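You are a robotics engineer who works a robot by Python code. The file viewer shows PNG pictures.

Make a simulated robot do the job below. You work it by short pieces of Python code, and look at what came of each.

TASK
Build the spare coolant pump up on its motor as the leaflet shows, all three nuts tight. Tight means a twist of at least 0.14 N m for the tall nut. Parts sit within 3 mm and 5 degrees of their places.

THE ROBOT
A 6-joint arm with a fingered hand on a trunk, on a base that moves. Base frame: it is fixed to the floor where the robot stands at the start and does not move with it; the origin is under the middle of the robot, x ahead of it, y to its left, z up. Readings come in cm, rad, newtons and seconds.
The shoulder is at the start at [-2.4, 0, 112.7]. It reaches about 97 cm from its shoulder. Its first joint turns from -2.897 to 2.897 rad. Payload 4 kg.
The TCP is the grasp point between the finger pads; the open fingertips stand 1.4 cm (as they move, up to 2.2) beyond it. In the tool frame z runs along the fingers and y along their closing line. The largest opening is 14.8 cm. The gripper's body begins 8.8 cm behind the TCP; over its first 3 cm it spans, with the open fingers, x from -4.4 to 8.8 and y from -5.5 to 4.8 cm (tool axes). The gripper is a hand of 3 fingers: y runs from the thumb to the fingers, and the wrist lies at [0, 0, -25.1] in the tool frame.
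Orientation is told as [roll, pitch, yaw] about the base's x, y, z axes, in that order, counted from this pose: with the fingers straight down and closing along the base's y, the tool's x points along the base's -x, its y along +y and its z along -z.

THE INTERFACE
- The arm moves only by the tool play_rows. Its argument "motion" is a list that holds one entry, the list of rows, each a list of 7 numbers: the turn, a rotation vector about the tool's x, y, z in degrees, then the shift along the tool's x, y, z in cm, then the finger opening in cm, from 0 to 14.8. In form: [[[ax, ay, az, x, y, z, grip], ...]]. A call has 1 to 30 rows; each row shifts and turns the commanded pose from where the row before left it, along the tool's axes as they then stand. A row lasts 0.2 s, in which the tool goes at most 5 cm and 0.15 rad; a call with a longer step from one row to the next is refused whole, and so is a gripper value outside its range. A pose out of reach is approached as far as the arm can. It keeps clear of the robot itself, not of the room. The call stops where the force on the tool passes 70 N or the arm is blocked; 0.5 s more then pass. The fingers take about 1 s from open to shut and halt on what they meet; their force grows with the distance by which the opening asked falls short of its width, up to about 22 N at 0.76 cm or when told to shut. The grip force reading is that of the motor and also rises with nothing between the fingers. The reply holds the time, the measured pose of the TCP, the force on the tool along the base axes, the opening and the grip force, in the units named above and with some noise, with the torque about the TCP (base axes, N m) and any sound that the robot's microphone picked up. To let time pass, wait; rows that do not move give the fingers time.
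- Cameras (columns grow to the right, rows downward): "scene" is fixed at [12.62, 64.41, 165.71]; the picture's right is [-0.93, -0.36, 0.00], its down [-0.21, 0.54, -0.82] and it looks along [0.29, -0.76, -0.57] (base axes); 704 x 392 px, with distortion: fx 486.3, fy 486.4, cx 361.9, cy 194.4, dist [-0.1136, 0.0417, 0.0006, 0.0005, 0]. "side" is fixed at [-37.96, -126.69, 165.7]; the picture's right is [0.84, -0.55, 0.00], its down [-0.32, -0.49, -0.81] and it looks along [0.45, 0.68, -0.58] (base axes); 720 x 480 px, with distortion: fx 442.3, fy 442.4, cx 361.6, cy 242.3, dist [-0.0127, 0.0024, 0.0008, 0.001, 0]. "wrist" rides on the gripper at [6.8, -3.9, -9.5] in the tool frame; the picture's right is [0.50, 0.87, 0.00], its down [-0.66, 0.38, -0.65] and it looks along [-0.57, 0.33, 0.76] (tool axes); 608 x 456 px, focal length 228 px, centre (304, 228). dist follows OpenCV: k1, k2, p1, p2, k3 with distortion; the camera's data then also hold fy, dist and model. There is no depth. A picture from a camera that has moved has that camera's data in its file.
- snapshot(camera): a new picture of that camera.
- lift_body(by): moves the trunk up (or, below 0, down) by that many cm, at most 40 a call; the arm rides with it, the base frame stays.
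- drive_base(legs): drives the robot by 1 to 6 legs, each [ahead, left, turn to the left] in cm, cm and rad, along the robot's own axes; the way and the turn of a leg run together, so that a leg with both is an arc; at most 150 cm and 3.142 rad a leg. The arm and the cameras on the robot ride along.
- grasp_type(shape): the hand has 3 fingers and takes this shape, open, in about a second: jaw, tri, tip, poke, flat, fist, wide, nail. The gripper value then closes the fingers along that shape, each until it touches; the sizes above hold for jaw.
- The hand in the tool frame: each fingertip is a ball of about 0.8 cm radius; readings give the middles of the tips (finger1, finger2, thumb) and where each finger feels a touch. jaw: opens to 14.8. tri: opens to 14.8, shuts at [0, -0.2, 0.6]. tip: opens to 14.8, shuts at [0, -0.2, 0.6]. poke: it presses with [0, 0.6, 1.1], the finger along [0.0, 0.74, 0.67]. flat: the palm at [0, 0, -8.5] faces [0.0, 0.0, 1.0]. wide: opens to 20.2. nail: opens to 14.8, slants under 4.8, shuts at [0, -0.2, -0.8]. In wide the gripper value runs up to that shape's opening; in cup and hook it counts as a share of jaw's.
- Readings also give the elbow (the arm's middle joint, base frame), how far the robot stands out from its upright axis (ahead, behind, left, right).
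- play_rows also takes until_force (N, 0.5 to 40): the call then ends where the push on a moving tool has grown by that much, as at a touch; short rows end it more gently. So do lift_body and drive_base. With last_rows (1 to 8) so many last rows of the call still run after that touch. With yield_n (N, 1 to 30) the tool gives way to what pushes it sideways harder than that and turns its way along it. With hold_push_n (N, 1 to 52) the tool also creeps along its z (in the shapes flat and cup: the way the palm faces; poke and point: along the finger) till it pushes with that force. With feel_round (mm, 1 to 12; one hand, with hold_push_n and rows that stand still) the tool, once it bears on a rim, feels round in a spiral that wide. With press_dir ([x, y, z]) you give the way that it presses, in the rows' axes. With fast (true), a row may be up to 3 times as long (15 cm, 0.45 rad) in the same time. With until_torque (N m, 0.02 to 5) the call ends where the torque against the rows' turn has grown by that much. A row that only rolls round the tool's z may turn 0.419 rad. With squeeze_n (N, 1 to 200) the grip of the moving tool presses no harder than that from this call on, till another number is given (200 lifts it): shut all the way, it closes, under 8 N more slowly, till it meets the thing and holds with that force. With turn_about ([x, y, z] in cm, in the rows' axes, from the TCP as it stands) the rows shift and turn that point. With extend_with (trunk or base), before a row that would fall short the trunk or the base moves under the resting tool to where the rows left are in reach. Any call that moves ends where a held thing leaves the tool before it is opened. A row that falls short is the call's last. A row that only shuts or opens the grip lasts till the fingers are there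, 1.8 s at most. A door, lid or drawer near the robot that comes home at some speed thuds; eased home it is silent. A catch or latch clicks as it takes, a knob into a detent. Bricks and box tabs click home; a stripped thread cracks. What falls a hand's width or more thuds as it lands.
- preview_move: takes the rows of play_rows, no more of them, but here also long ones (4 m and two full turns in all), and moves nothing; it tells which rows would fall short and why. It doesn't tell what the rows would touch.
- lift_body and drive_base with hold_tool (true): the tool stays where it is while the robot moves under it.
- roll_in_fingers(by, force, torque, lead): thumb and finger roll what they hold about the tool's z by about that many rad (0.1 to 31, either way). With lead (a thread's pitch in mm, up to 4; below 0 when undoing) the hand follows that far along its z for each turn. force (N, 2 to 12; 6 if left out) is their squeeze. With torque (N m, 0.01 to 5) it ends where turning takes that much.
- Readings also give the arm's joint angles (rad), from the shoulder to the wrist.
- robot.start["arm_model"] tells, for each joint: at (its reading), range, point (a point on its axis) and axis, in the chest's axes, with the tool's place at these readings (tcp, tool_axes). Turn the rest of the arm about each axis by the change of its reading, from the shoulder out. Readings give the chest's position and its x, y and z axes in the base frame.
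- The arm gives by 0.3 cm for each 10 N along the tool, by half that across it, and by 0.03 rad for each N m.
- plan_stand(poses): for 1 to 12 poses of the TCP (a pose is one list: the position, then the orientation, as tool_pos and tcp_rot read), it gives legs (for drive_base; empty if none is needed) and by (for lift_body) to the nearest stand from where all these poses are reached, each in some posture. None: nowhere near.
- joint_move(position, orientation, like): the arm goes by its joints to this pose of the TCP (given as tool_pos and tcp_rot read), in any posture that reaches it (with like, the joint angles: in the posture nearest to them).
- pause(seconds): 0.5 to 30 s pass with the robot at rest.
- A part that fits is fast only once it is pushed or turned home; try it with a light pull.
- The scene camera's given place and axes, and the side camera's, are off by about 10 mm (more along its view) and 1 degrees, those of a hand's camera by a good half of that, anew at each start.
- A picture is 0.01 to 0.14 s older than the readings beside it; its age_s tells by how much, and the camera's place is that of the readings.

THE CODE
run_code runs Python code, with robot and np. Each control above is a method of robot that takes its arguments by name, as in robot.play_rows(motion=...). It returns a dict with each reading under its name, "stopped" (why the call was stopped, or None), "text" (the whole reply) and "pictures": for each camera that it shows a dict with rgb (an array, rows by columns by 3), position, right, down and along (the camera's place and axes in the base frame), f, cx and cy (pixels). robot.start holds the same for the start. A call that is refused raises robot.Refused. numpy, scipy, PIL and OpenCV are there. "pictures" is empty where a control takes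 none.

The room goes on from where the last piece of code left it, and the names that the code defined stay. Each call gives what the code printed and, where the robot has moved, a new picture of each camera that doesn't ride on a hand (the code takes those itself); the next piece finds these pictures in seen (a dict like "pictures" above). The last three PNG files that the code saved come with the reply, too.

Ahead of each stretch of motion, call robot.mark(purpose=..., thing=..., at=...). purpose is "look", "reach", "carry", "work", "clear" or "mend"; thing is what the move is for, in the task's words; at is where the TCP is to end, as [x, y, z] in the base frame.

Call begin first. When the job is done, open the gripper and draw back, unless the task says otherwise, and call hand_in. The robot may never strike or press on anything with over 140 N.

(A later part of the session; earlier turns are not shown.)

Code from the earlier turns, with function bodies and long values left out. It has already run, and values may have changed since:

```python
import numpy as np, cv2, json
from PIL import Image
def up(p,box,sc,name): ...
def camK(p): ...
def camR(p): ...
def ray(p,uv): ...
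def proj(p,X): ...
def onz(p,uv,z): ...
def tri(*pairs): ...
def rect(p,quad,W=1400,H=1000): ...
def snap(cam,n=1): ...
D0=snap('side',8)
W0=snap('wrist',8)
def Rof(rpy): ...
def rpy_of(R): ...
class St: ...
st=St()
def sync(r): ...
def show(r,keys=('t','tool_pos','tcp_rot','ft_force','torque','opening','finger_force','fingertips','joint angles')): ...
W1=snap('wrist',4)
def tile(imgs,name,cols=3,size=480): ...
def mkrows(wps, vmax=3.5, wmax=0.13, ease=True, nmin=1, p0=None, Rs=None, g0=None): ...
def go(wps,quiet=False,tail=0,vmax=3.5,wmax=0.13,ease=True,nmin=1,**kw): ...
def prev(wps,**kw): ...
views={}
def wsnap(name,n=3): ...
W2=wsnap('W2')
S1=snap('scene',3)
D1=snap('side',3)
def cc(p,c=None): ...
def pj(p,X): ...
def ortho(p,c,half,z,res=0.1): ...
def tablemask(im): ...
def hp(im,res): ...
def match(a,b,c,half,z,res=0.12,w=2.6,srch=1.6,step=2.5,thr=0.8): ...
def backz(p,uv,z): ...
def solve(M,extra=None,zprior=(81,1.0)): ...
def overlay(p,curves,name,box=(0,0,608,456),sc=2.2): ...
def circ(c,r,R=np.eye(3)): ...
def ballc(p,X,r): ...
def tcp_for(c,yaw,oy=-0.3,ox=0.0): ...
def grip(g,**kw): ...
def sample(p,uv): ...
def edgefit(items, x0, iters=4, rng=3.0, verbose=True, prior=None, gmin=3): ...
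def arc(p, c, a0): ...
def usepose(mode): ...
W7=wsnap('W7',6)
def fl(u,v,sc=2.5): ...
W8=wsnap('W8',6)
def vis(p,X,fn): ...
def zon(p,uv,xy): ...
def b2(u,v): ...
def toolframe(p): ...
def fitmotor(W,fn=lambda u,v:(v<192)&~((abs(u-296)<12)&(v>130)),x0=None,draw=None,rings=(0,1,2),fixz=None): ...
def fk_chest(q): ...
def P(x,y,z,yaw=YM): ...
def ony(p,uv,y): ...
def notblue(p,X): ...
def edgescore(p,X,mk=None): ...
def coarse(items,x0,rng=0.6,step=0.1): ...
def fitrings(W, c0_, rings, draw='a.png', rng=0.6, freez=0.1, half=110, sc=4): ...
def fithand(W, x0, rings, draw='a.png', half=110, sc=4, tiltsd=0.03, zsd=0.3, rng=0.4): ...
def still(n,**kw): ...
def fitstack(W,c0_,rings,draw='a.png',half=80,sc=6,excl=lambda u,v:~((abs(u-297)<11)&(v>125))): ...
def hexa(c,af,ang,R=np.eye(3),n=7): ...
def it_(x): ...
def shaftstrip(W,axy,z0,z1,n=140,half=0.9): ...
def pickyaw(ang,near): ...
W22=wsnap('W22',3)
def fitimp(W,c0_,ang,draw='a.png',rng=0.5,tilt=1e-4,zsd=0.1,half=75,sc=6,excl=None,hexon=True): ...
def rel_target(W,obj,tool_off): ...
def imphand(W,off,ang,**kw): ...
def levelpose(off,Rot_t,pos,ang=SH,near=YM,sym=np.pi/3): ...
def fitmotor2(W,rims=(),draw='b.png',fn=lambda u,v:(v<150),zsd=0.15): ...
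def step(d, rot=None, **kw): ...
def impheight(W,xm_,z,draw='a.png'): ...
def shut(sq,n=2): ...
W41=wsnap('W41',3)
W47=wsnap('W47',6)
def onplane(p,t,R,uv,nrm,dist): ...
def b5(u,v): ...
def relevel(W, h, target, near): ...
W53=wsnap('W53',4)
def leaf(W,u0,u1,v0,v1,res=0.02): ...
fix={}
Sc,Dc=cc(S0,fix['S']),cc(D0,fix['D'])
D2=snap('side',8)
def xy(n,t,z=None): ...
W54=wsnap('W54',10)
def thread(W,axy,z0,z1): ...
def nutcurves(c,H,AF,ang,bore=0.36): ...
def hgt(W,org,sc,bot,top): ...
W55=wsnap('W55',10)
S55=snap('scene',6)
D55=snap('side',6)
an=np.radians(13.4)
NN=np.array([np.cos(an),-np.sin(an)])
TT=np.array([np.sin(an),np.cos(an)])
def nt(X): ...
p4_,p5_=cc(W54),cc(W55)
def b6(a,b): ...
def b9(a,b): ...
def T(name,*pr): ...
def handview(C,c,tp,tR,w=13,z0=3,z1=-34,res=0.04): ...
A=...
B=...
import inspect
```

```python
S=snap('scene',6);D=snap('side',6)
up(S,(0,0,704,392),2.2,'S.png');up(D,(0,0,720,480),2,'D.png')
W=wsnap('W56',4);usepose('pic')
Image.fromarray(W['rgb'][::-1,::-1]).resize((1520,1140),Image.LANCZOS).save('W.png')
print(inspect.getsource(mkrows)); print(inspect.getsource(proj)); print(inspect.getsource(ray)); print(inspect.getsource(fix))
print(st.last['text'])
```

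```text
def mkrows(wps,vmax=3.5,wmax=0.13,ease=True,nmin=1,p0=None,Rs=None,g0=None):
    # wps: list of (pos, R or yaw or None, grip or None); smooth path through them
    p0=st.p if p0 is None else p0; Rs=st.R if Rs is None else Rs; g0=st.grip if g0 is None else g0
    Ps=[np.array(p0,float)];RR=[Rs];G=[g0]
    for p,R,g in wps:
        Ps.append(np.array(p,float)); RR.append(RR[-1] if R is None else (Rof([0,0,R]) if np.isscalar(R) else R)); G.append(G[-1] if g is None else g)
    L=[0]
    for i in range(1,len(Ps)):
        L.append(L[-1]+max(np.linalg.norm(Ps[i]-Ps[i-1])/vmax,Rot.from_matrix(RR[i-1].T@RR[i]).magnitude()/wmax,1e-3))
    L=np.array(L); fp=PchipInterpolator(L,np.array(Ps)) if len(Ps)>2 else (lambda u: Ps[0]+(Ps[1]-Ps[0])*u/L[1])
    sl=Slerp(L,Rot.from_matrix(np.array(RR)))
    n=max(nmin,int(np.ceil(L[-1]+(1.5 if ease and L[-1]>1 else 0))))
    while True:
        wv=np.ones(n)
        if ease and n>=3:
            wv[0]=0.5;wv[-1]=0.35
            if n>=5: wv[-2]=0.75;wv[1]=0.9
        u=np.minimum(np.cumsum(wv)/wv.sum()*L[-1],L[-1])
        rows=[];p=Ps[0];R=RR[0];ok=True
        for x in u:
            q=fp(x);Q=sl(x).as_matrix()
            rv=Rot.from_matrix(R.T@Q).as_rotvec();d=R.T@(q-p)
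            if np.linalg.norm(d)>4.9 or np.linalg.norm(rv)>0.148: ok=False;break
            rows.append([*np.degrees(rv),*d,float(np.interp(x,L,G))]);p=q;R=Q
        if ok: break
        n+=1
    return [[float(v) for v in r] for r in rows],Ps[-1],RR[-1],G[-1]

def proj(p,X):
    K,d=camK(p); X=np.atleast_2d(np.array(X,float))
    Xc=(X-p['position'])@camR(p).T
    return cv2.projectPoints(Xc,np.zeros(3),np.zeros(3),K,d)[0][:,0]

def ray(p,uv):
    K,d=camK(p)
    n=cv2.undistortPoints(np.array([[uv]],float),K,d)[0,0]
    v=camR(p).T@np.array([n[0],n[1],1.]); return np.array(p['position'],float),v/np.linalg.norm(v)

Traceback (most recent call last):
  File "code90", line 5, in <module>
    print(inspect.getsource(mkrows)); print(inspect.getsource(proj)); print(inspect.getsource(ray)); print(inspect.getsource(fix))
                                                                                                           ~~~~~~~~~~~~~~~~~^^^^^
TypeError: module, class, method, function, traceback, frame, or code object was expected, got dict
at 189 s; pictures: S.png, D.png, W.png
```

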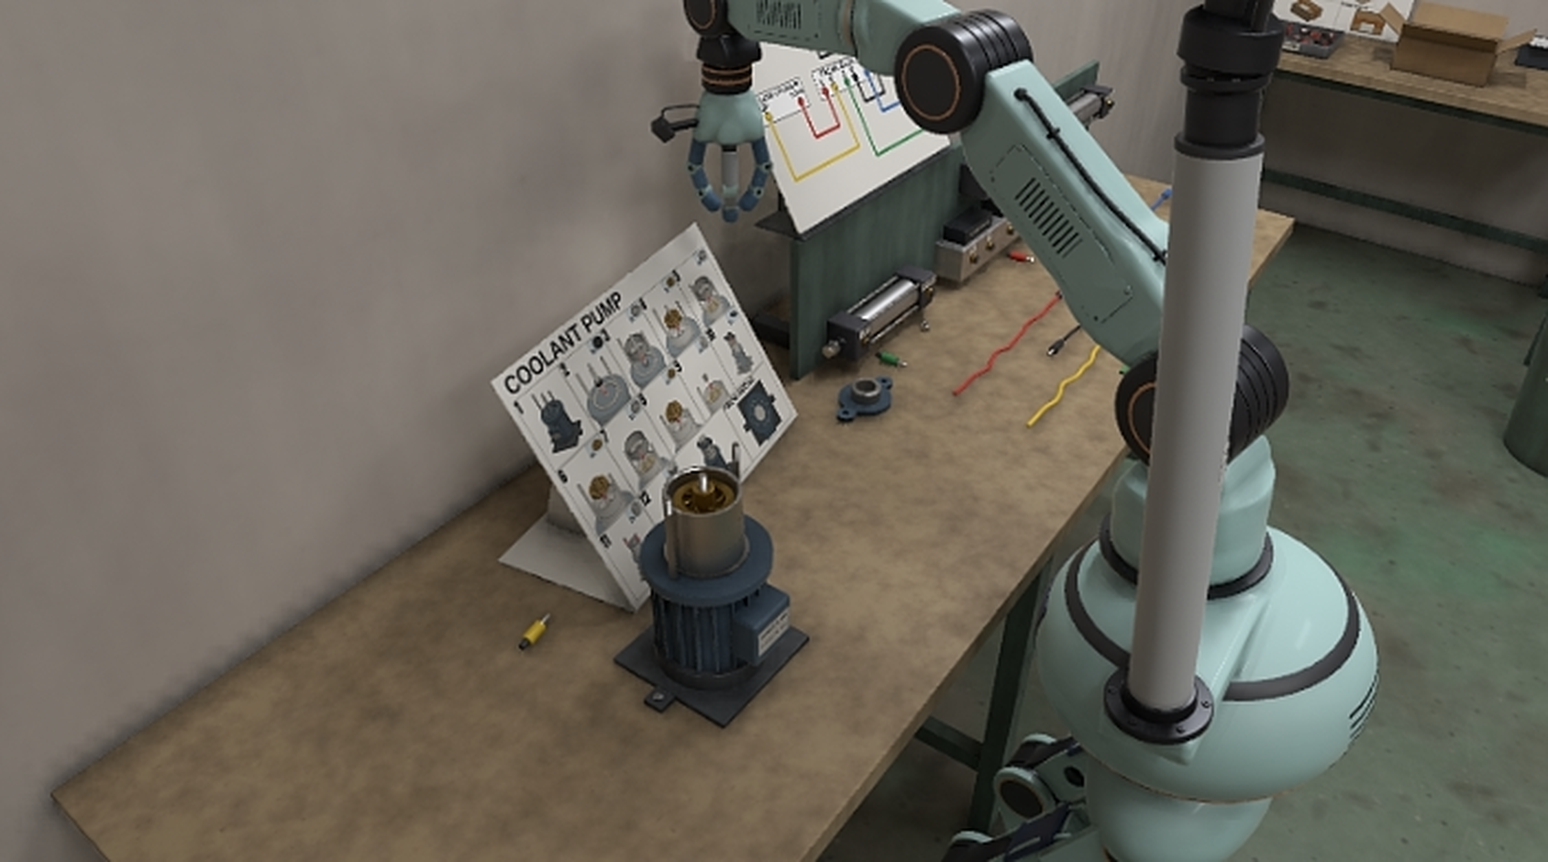

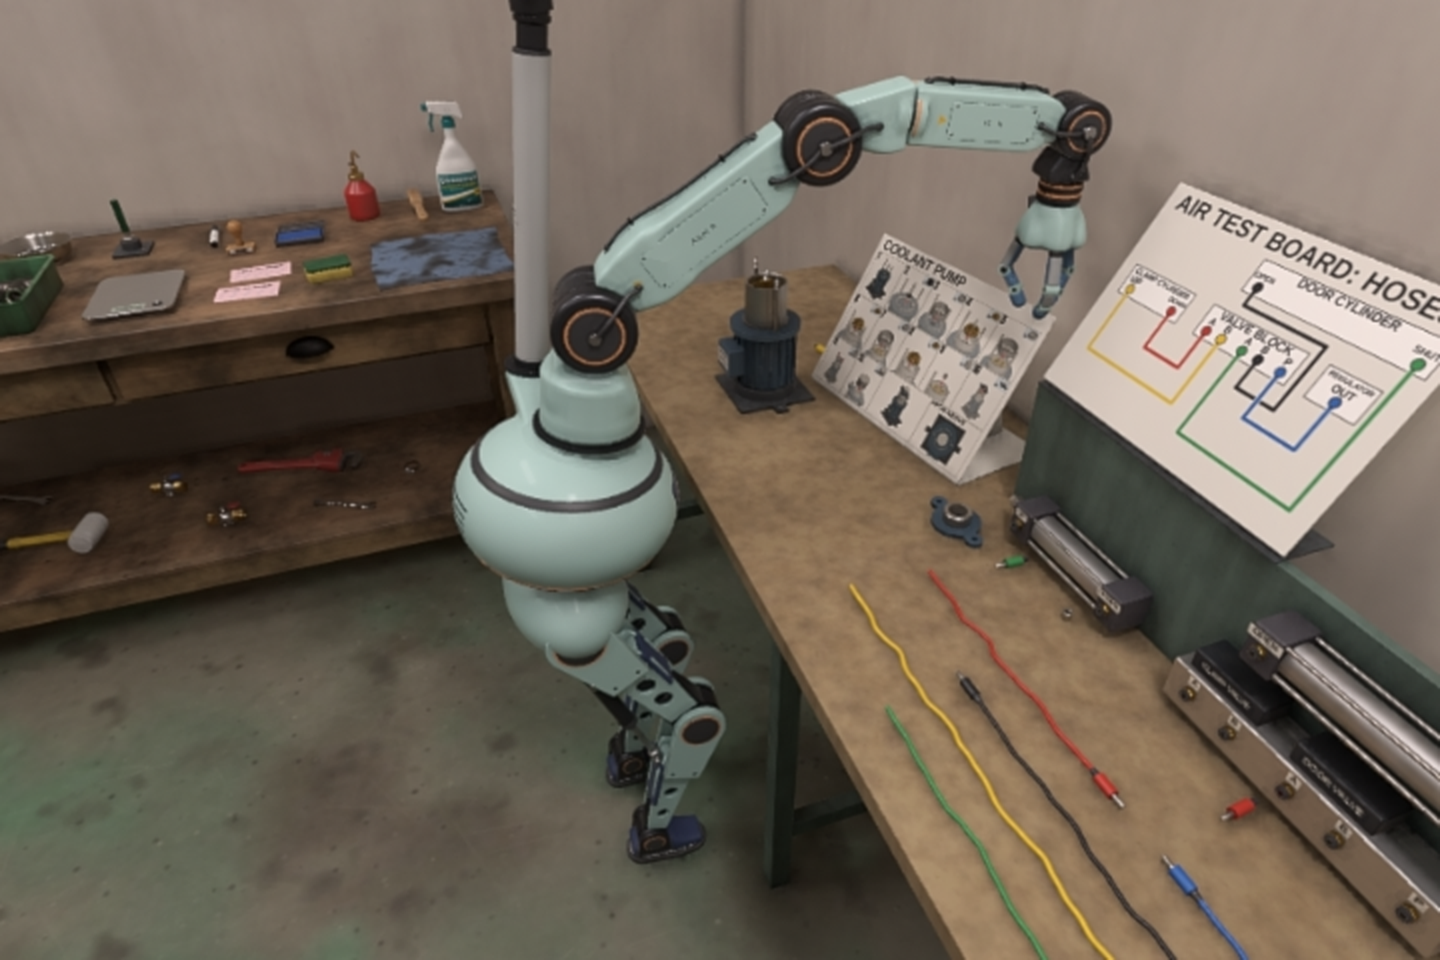

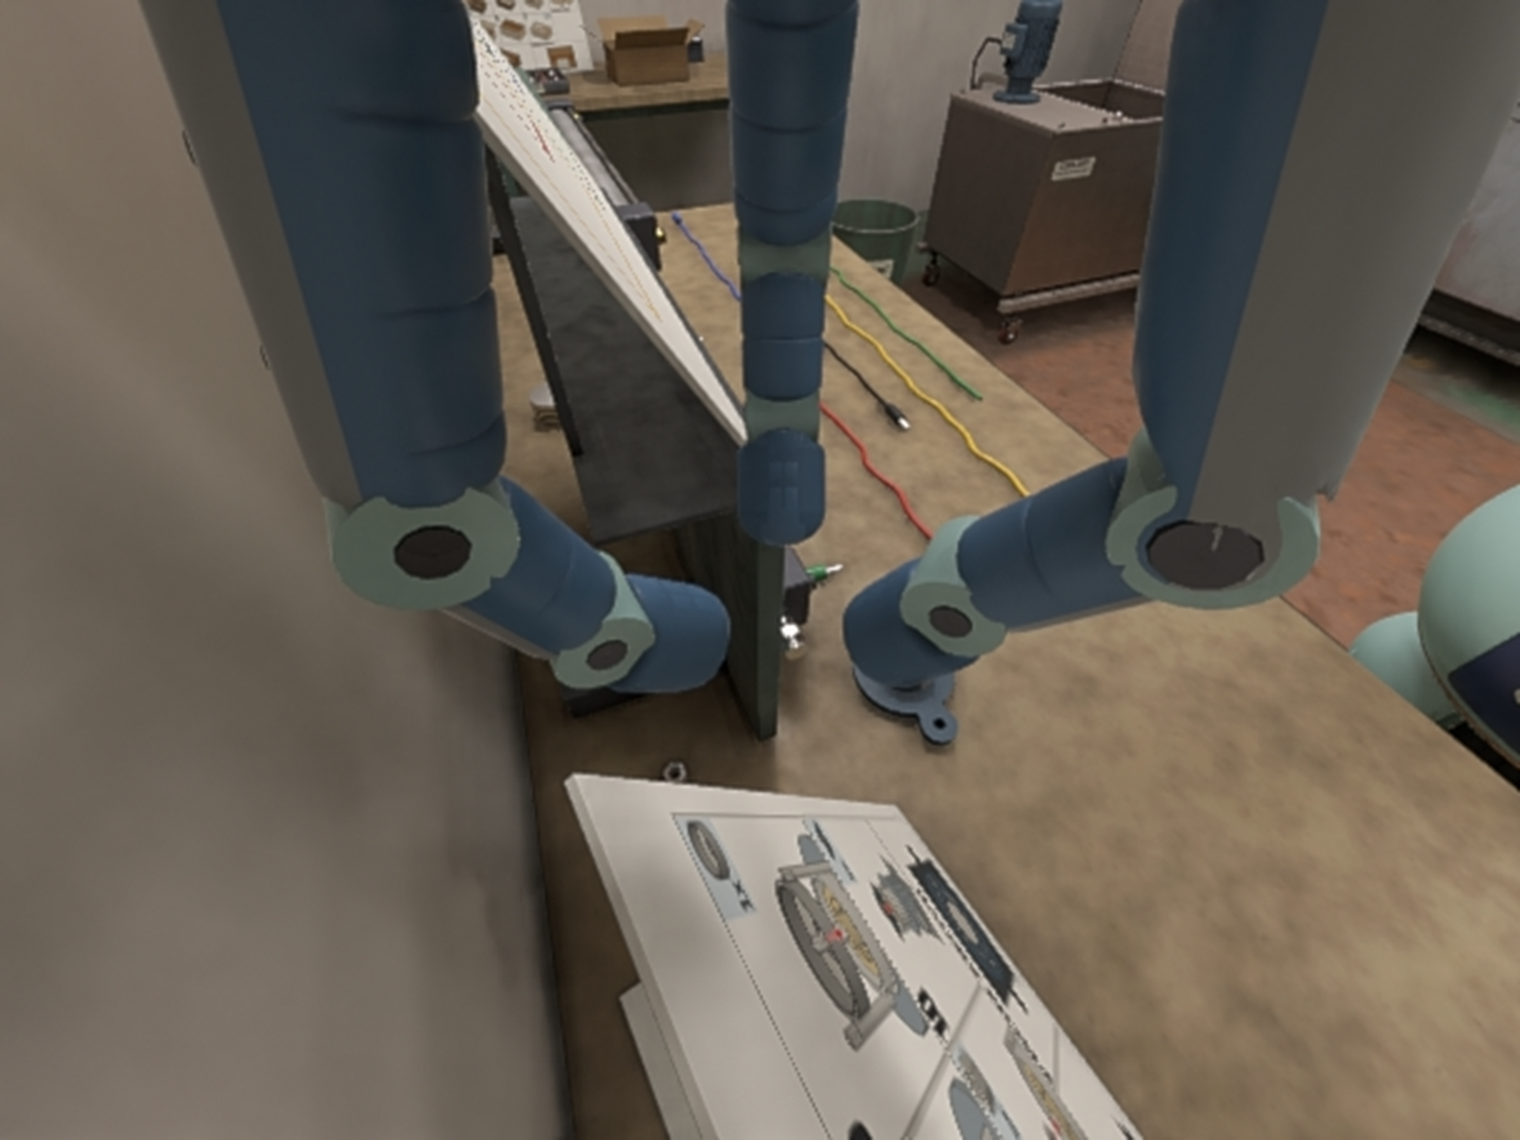

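```python
for k in ['W47','W48','W49','W50','W51','W52','W53','W54','W55','W56']:
    print(k,np.round(views[k]['tp'],1),np.round(rpy_of(views[k]['tR']),2),nt(views[k]['position']))
T=Image.new('RGB',(608*3,456*3))
for i,k in enumerate(['W47','W48','W49','W50','W51','W52','W53','W54','W55']):
    T.paste(Image.fromarray(views[k]['rgb'][::-1,::-1]),((i%3)*608,(i//3)*456))
T.save('a.png')
print(st.last['text'])
print(fix.keys())
```

```text
W47 [77.8  5.  87. ] [-0.    0.   -1.75] [70.45 29.44 96.58]
W48 [77.4  5.3 87.7] [-0.    0.01 -1.56] [68.98 28.57 97.07]
W49 [77.4  5.3 87.7] [-0.    0.01 -1.56] [68.98 28.57 97.07]
W50 [ 49.6  -5.6 108.3] [-0.05 -0.04 -0.32] [ 41.99   3.01 117.61]
W51 [ 49.7  -6.  107.1] [-0.03  0.   -0.41] [ 42.64   3.22 116.76]
W52 [ 49.6  -5.9 103.5] [-0.03  0.   -0.41] [ 42.42   3.3  113.  ]
W53 [ 49.5  -5.7 109.1] [ 0.   0.  -0.5] [ 42.17   3.75 118.57]
W54 [ 70.6 -35.9 110.5] [-0.   0.  -2.7] [ 79.76 -11.4  120.01]
W55 [ 66.8 -49.8 110.4] [-0.   0.  -2.7] [ 79.36 -25.83 119.87]
W56 [ 66.8 -49.8 110.4] [-0.   0.  -2.7] [ 79.36 -25.83 119.87]
t: 188.7
tool_pos: [66.84, -49.84, 110.4]
tcp_rot: [-0.002, 0.002, -2.696]
ft_force: [-0.3, -0.7, 0.8]
torque: [-0.01, 0.0, 0.0]
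opening: 2.8
finger_force: 0.1
shape: tip
fingertips: [[1.95, 1.11, 0.62], [-1.94, 1.23, 0.67], [-0.01, -2.15, 0.66]]
joint angles: [0.192, 0.7, 0.0, 0.845, 0.028, 1.47, 0.689]
elbow: [35.22, -35.5, 135.24]
joints allow a turn about the tool's z of: [2.269, -3.665]
trunk travel left (down, up): [-27.6, 4.0]
robot x, y, heading: [10.3, -24.08, -0.24]
stands out: [67.8, 27.7, 35.5, 26.0]
chest position: [4.85, -22.59, 113.18]
chest axes: [[0.9625, -0.238, -0.1305], [0.24, 0.9708, 0.0001], [0.1267, -0.0314, 0.9914]]
stops so far: 1
dict_keys(['S', 'D'])
at 189 s; pictures: a.png
```

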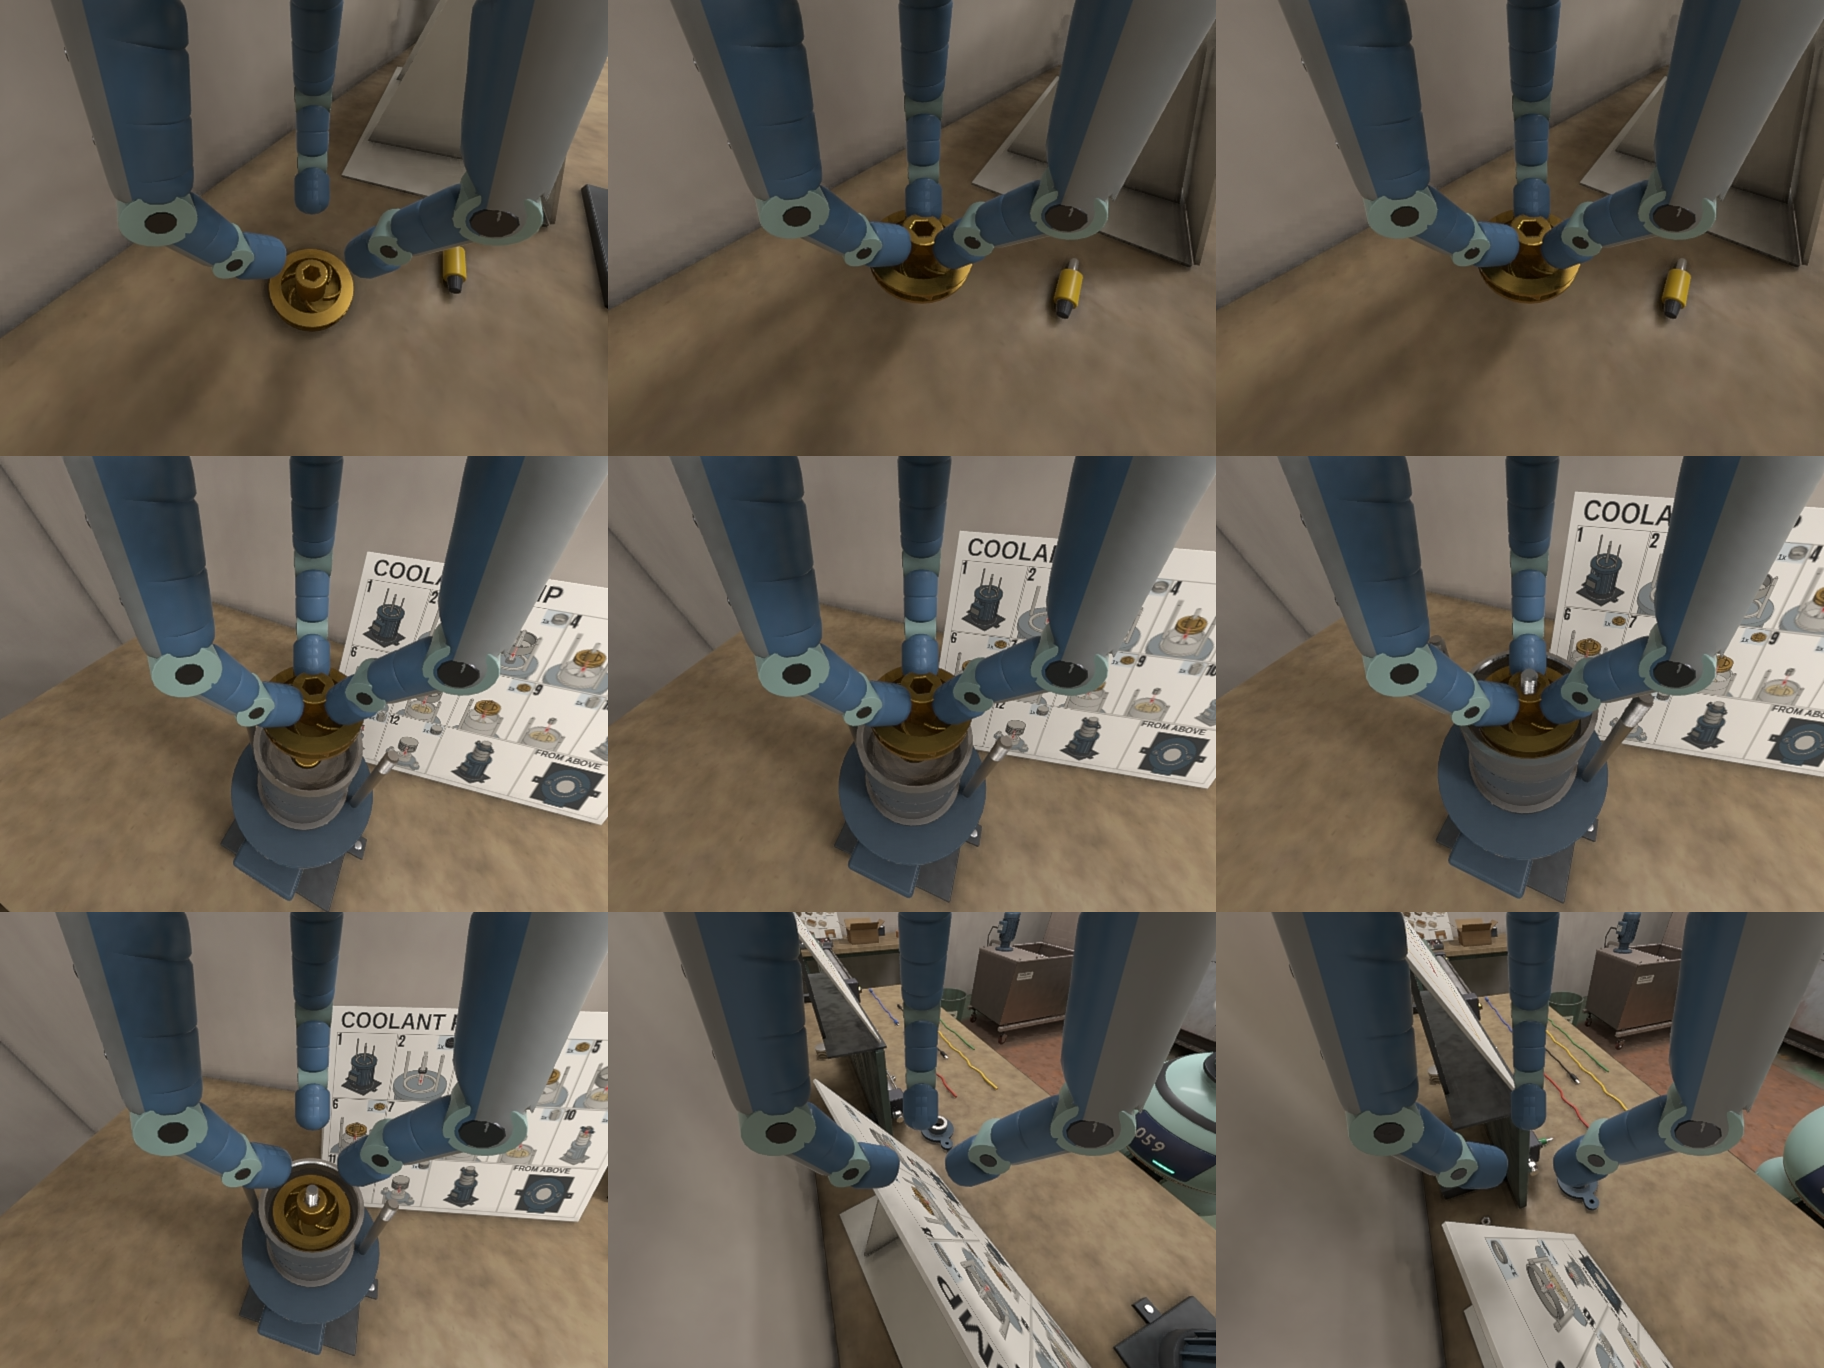

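```python
print(fix, type(Sc), Sc.keys() if isinstance(Sc,dict) else '')
S=snap('scene',12);D=snap('side',12)
def withcam(P,C):
    q=dict(C);q['rgb']=P['rgb'];return q
S2=withcam(S,Sc);D2=withcam(D,Dc)
def benchmap(p,n0=26,n1=91,t0=-155,t1=55,res=0.125,z=80.5):
    ns=np.arange(n1,n0,-res);ts=np.arange(t1,t0,-res)
    Ng,Tg=np.meshgrid(ns,ts,indexing='ij')
    X=np.c_[np.outer(Ng.ravel(),NN)+np.outer(Tg.ravel(),TT),np.full(Ng.size,z)]
    if 'dist' in p:
        uv=proj(p,X);Xc=(X-p['position'])@camR(p).T;bad=(Xc[:,2]<1)|(np.hypot(Xc[:,0],Xc[:,1])>1.2*Xc[:,2])
    else:
        uv,d=pj(p,X);bad=d<1
    uv[bad]=-10
    return cv2.remap(p['rgb'],uv[:,0].reshape(Ng.shape).astype(np.float32),uv[:,1].reshape(Ng.shape).astype(np.float32),cv2.INTER_CUBIC)
a=benchmap(S2);b=benchmap(D2);c=benchmap(cc(views['W56']))
Image.fromarray(np.vstack([a,b,c])).save('a.png');print(a.shape)
```

```text
{'S': array([-0.01, -0.01, -0.01,  0.01, -0.12,  0.4 ]), 'D': array([-0.01, -0.  ,  0.01, -0.6 ,  0.01, -0.44])} <class 'dict'> dict_keys(['position', 'right', 'down', 'along', 'f', 'cx', 'cy', 'fy', 'dist', 'model', 'age_s', 'rgb'])
(520, 1680, 3)
at 189 s; pictures: a.png
```

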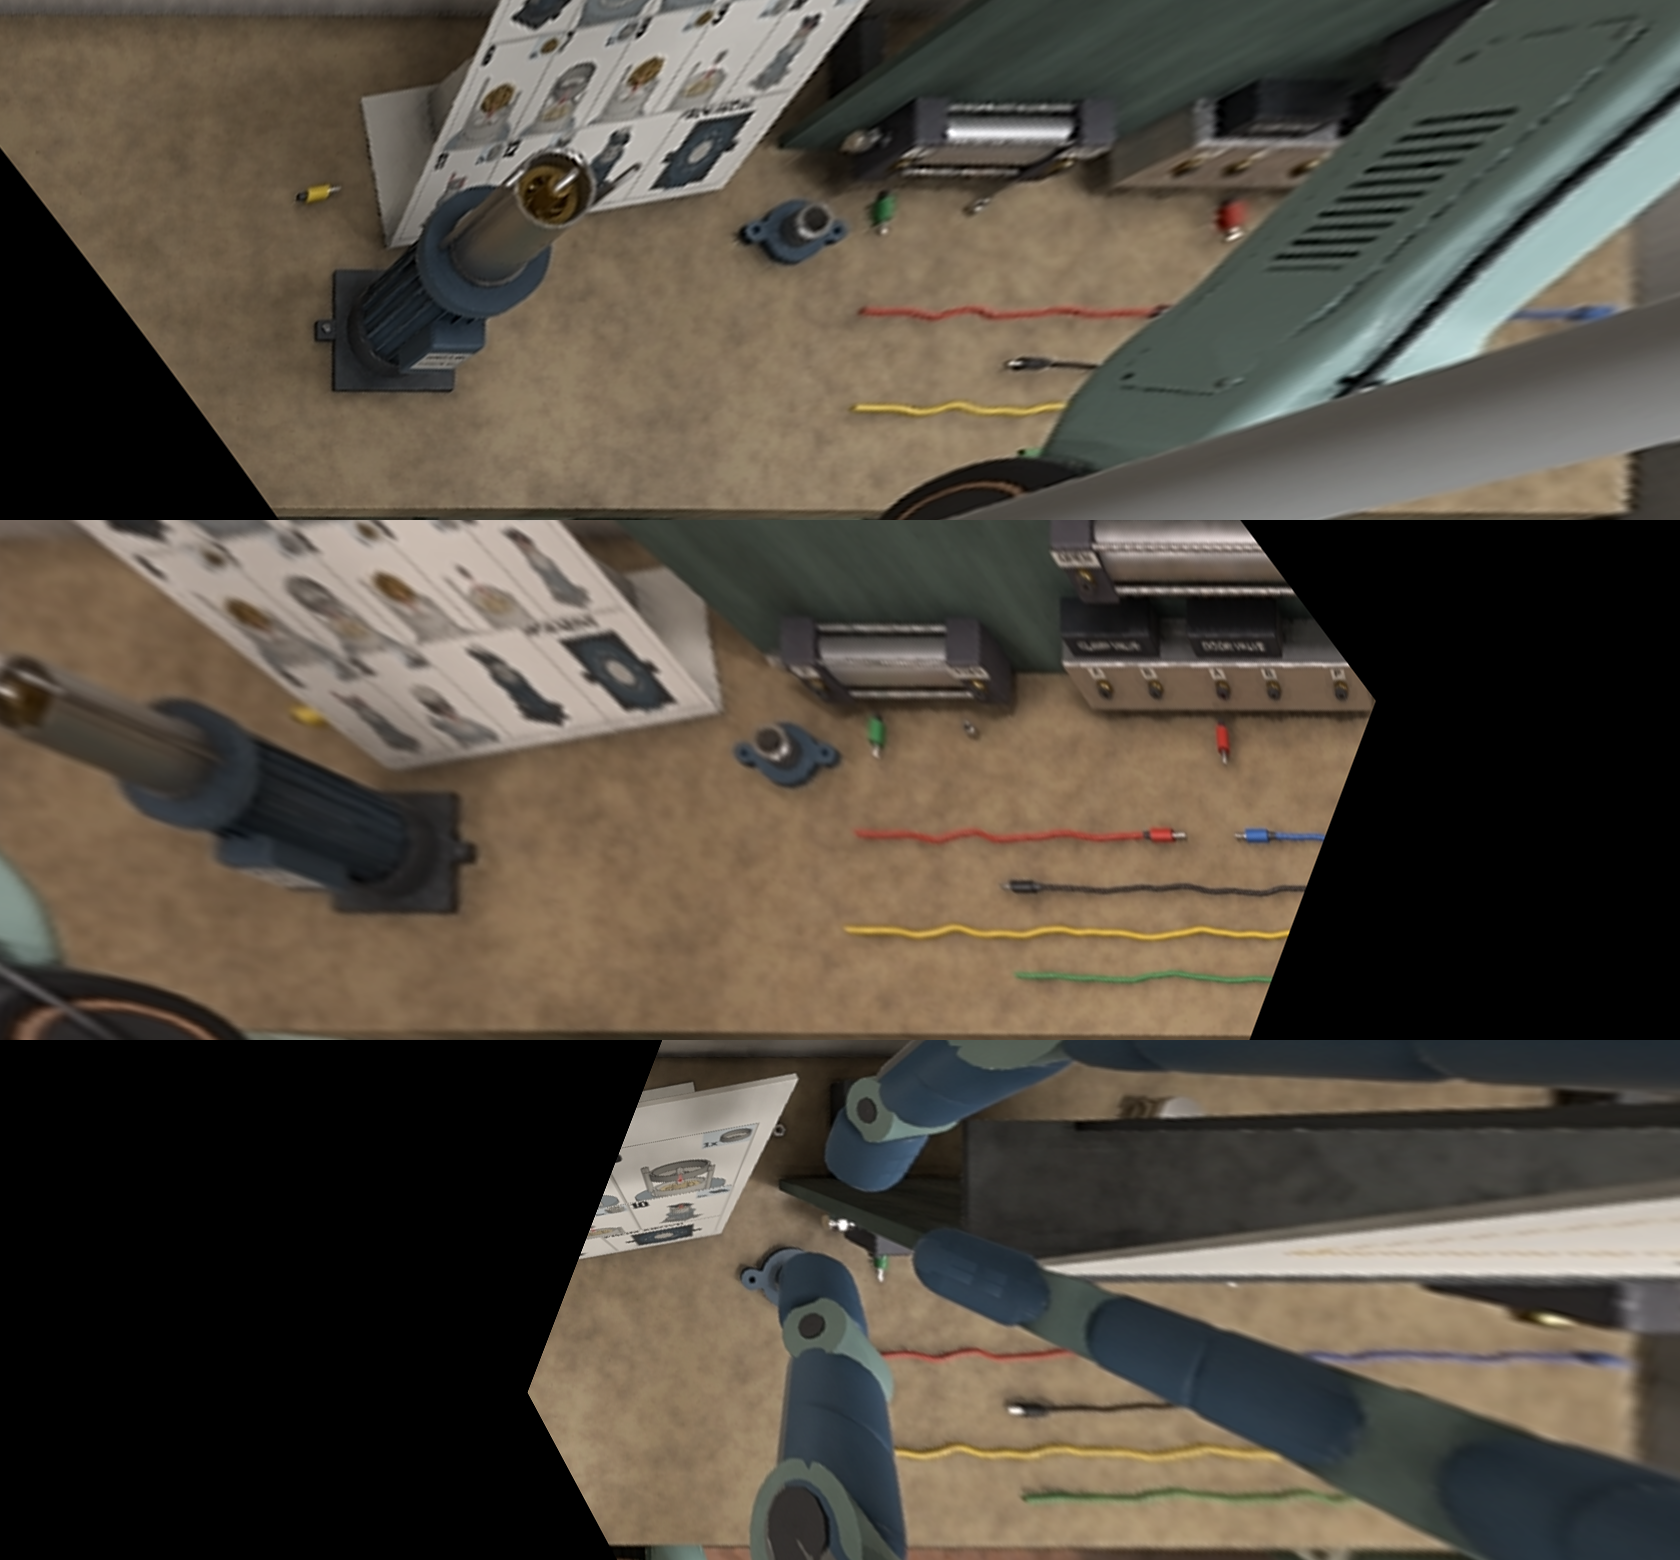

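```python
W=wsnap('W56',16);usepose('pic')
C=cc(W);uv=pj(C,xy(79.75,-41.9,80.6))[0][0];print(uv)
uvs=pj(C,xy(82.7,-87.7,81))[0][0]
ud=proj(D2,[47.7,-79.6,80.6])[0];us=proj(S2,[47.7,-79.6,80.6])[0]
def fl_img(p): return np.ascontiguousarray(p['rgb'][::-1,::-1])
tile([(fl_img(W),(607-uv[0],455-uv[1]),12),(fl_img(W),(607-uvs[0],455-uvs[1]),20),(D2,ud,12),(S2,us,12),(fl_img(views['W53']),(545,225),40),(fl_img(views['W53']),(400,285),40)],'a.png')
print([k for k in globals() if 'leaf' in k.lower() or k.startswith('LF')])
```

```text
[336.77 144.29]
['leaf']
at 189 s; pictures: a.png
```

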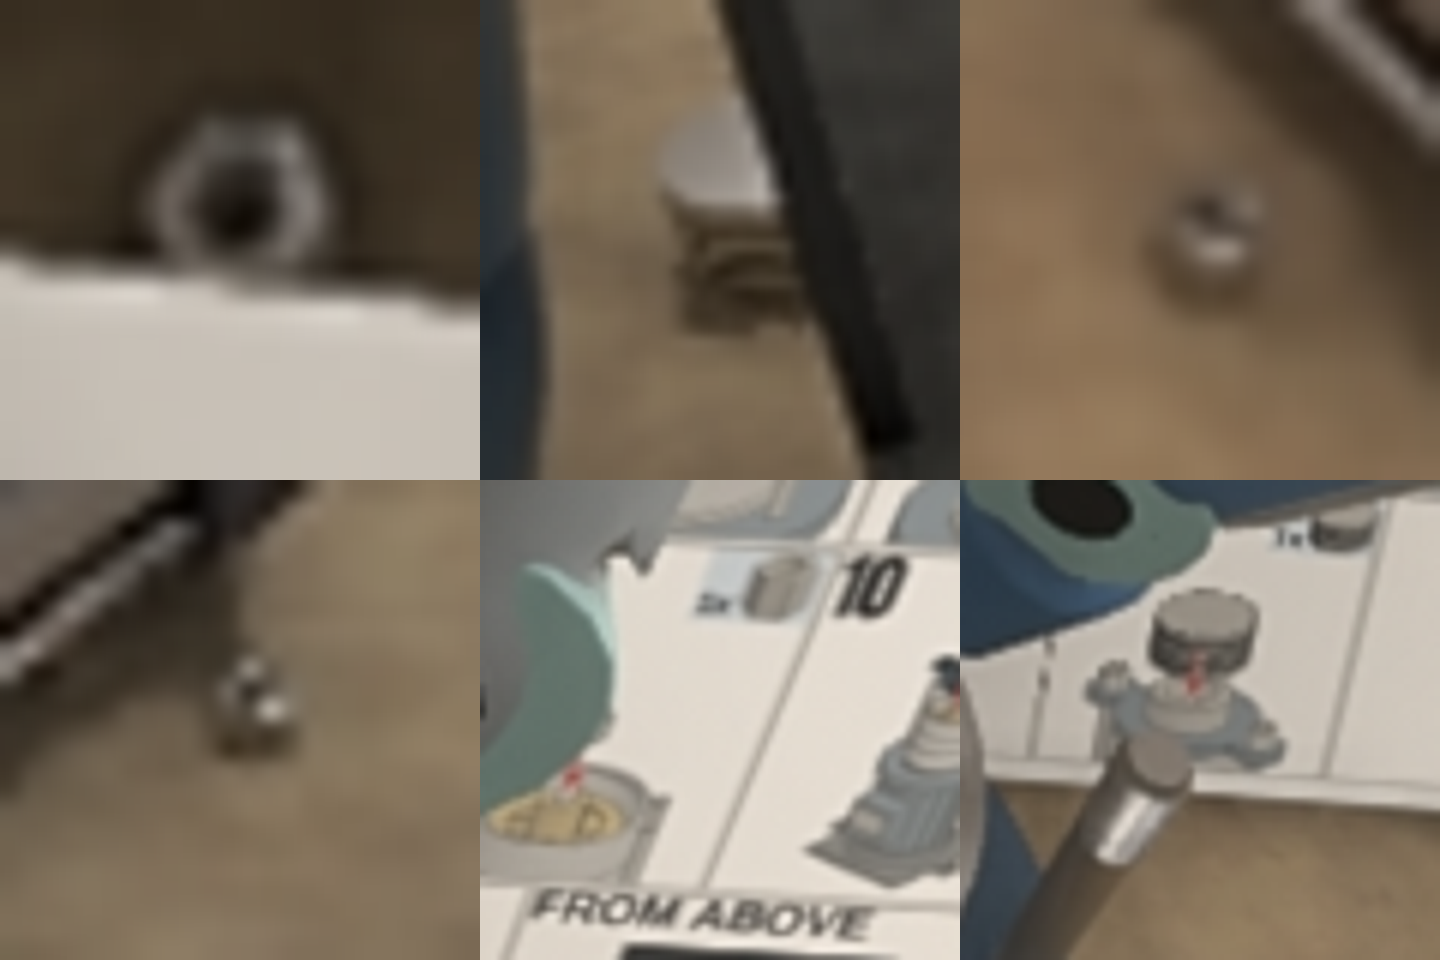

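```python
print(type(leaf))
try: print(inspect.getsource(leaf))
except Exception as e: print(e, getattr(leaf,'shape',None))
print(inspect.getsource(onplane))
for k,p in views.items(): print(k,np.round(p['tp'],0).tolist(),round(rpy_of(p['tR'])[2],2),end=' | ')
```

```text
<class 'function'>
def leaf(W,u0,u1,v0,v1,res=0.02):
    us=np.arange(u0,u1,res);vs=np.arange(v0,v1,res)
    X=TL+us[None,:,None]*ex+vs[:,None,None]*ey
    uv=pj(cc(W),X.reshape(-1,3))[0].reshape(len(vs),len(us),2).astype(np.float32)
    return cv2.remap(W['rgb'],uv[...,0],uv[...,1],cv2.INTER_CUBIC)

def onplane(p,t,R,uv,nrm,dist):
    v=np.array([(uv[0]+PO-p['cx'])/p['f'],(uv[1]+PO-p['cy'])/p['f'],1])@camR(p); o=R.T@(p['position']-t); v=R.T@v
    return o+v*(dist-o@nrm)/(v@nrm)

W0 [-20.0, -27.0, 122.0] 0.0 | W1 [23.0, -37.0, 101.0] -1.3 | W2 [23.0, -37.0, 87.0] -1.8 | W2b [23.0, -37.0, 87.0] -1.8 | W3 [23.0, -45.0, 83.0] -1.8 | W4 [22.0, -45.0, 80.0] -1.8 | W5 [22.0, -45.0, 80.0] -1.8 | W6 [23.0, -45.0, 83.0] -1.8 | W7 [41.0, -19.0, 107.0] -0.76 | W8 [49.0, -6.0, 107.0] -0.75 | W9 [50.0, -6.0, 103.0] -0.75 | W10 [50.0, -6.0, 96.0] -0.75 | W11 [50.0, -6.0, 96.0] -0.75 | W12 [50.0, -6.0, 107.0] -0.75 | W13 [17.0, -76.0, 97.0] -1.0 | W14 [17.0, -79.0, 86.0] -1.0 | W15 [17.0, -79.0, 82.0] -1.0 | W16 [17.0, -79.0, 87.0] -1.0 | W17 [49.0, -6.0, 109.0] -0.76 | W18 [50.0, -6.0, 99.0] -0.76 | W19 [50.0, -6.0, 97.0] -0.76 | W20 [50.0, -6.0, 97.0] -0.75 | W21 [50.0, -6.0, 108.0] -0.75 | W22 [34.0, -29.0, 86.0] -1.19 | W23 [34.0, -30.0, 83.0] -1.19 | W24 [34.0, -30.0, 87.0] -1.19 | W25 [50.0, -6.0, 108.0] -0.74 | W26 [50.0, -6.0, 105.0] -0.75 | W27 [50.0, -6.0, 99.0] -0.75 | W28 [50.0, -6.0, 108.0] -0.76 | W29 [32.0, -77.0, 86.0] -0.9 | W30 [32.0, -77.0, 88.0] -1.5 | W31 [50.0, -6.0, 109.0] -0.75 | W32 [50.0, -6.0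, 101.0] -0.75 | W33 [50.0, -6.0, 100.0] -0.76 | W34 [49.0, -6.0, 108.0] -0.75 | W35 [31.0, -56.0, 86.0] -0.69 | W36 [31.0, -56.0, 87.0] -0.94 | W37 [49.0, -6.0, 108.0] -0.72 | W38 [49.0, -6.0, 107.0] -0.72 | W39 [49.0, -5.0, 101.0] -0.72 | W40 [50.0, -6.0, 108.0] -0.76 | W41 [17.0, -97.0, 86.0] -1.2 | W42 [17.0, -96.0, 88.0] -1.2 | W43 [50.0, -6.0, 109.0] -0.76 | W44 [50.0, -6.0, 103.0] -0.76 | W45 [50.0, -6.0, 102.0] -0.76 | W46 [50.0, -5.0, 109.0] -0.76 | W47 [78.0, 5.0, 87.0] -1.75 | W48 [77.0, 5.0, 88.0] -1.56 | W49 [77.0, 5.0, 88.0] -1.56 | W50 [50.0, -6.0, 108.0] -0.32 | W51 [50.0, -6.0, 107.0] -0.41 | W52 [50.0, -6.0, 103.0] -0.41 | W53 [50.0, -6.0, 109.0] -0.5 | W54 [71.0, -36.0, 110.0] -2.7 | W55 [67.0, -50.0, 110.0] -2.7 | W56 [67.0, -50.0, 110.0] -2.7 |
at 189 s; pictures: none, as the robot has not moved
```

```python
ims=[leaf(views[k],-1,42,-1,32,0.06) for k in ['W7','W10','W11','W19','W39','W52']]
Image.fromarray(np.vstack([np.hstack(ims[:2]),np.hstack(ims[2:4]),np.hstack(ims[4:])])).save('a.png')
```

```text
at 189 s; pictures: a.png
```

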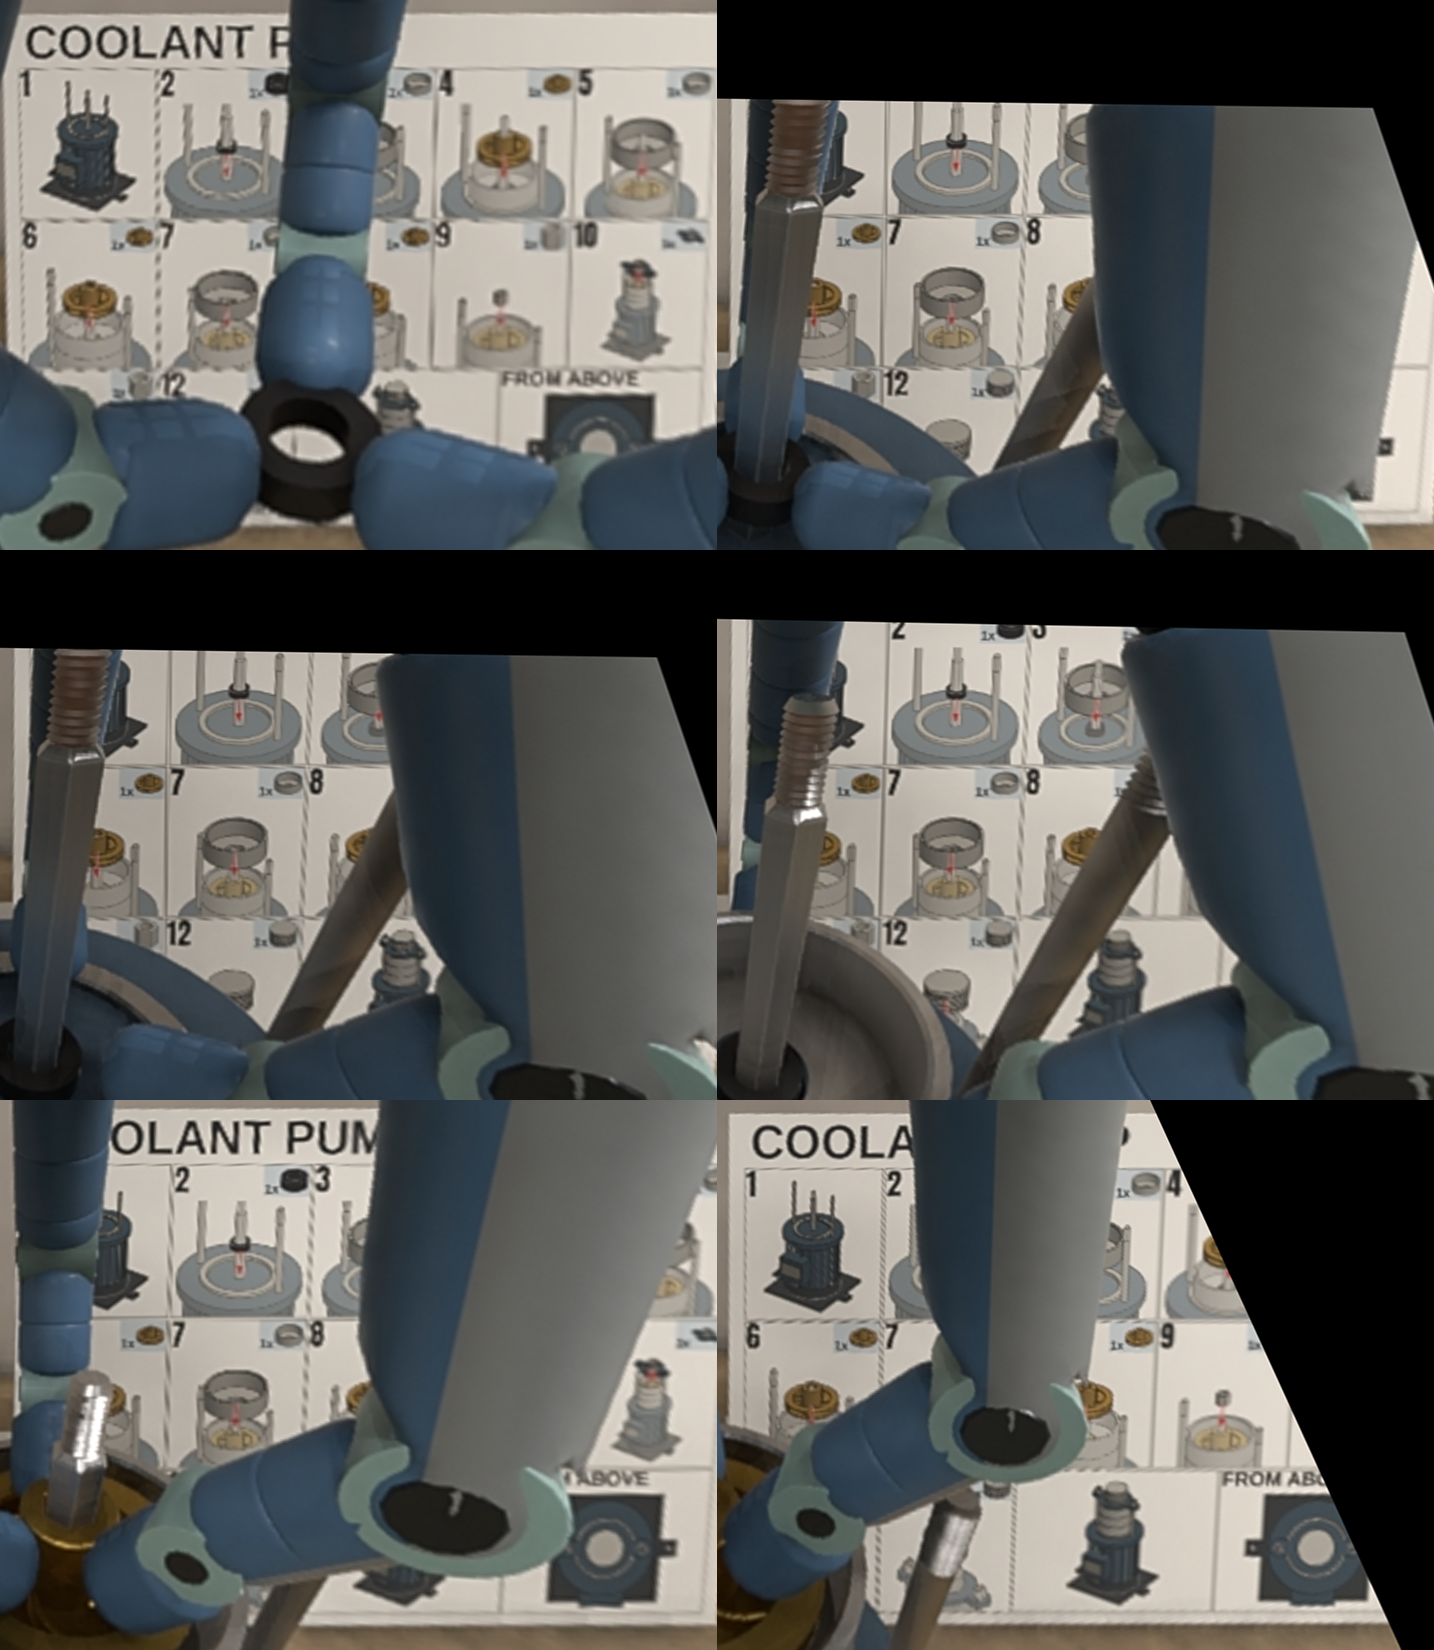

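```python
ks=['W7','W8','W9','W10','W11','W12','W17','W18','W19','W20','W21','W26','W27','W32','W33','W38','W39','W44','W45','W50','W51','W52','W53','W54']
A=[leaf(views[k],30.3,33.9,11.6,15.2,0.02)[:180,:180] for k in ks]
B=[leaf(views[k],5.4,9.0,20.6,24.2,0.02)[:180,:180] for k in ks]
Image.fromarray(np.vstack([np.hstack(A[i:i+8]) for i in (0,8,16)]+[np.hstack(B[i:i+8]) for i in (0,8,16)])).save('a.png')
```

```text
at 189 s; pictures: a.png
```

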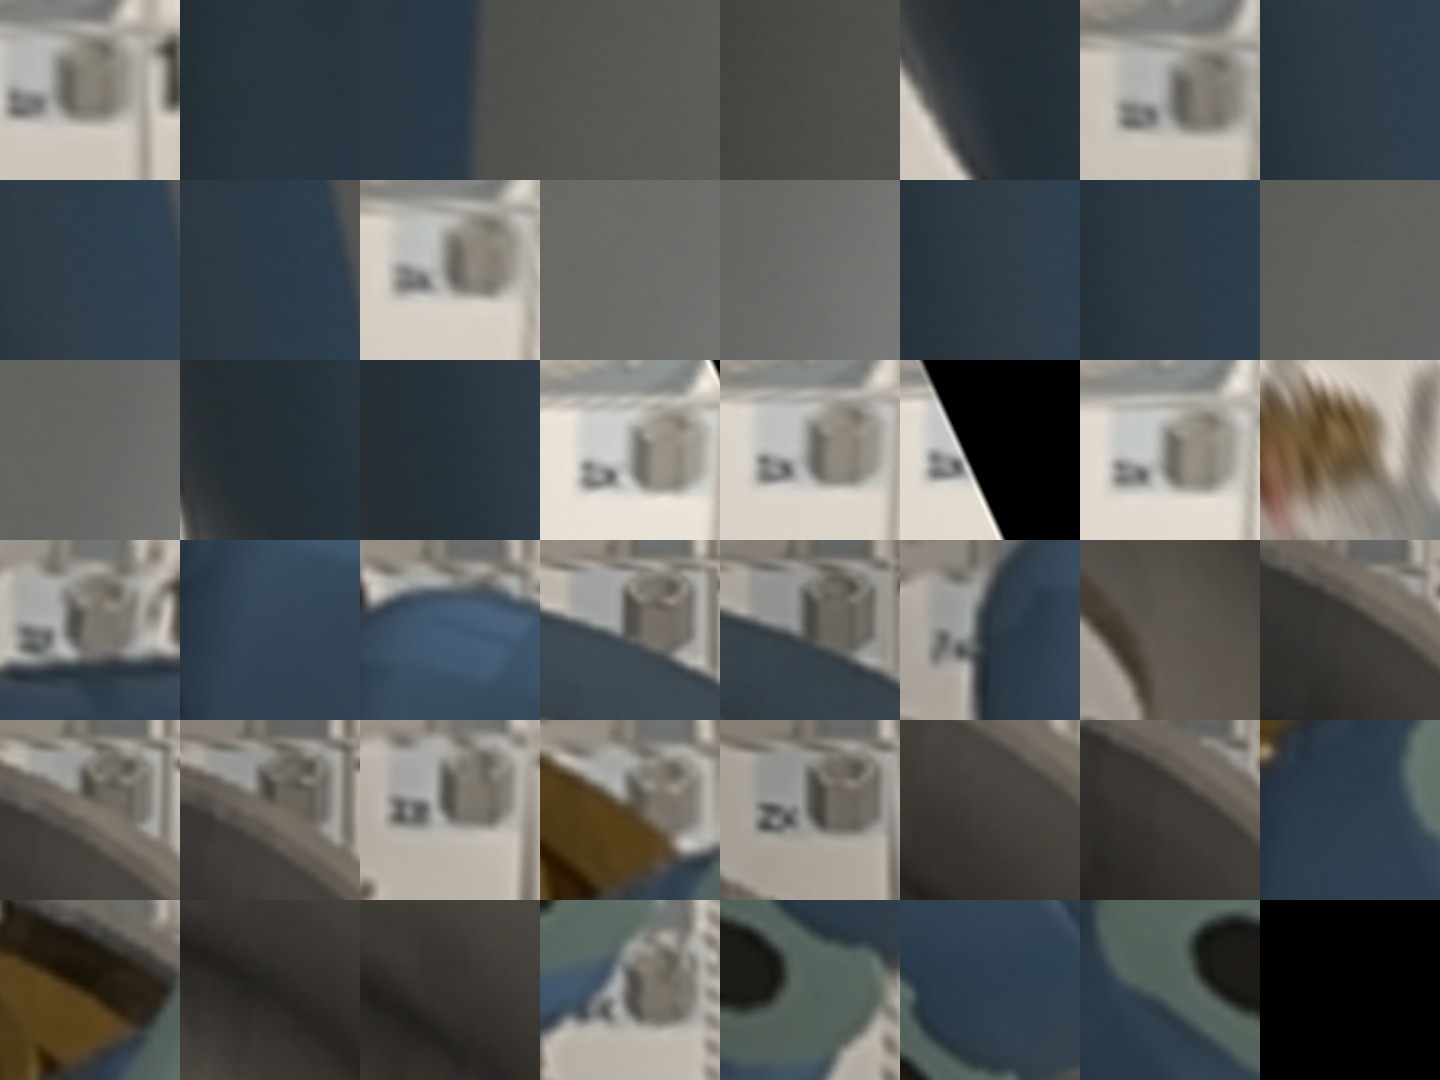

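```python
S=snap('scene',16);D=snap('side',16);S2=withcam(S,Sc);D2=withcam(D,Dc)
up(D,(455,235,595,335),11,'a.png');up(S,(355,105,445,200),12,'b.png')
X,res=None,None
```

```text
at 189 s; pictures: a.png, b.png
```

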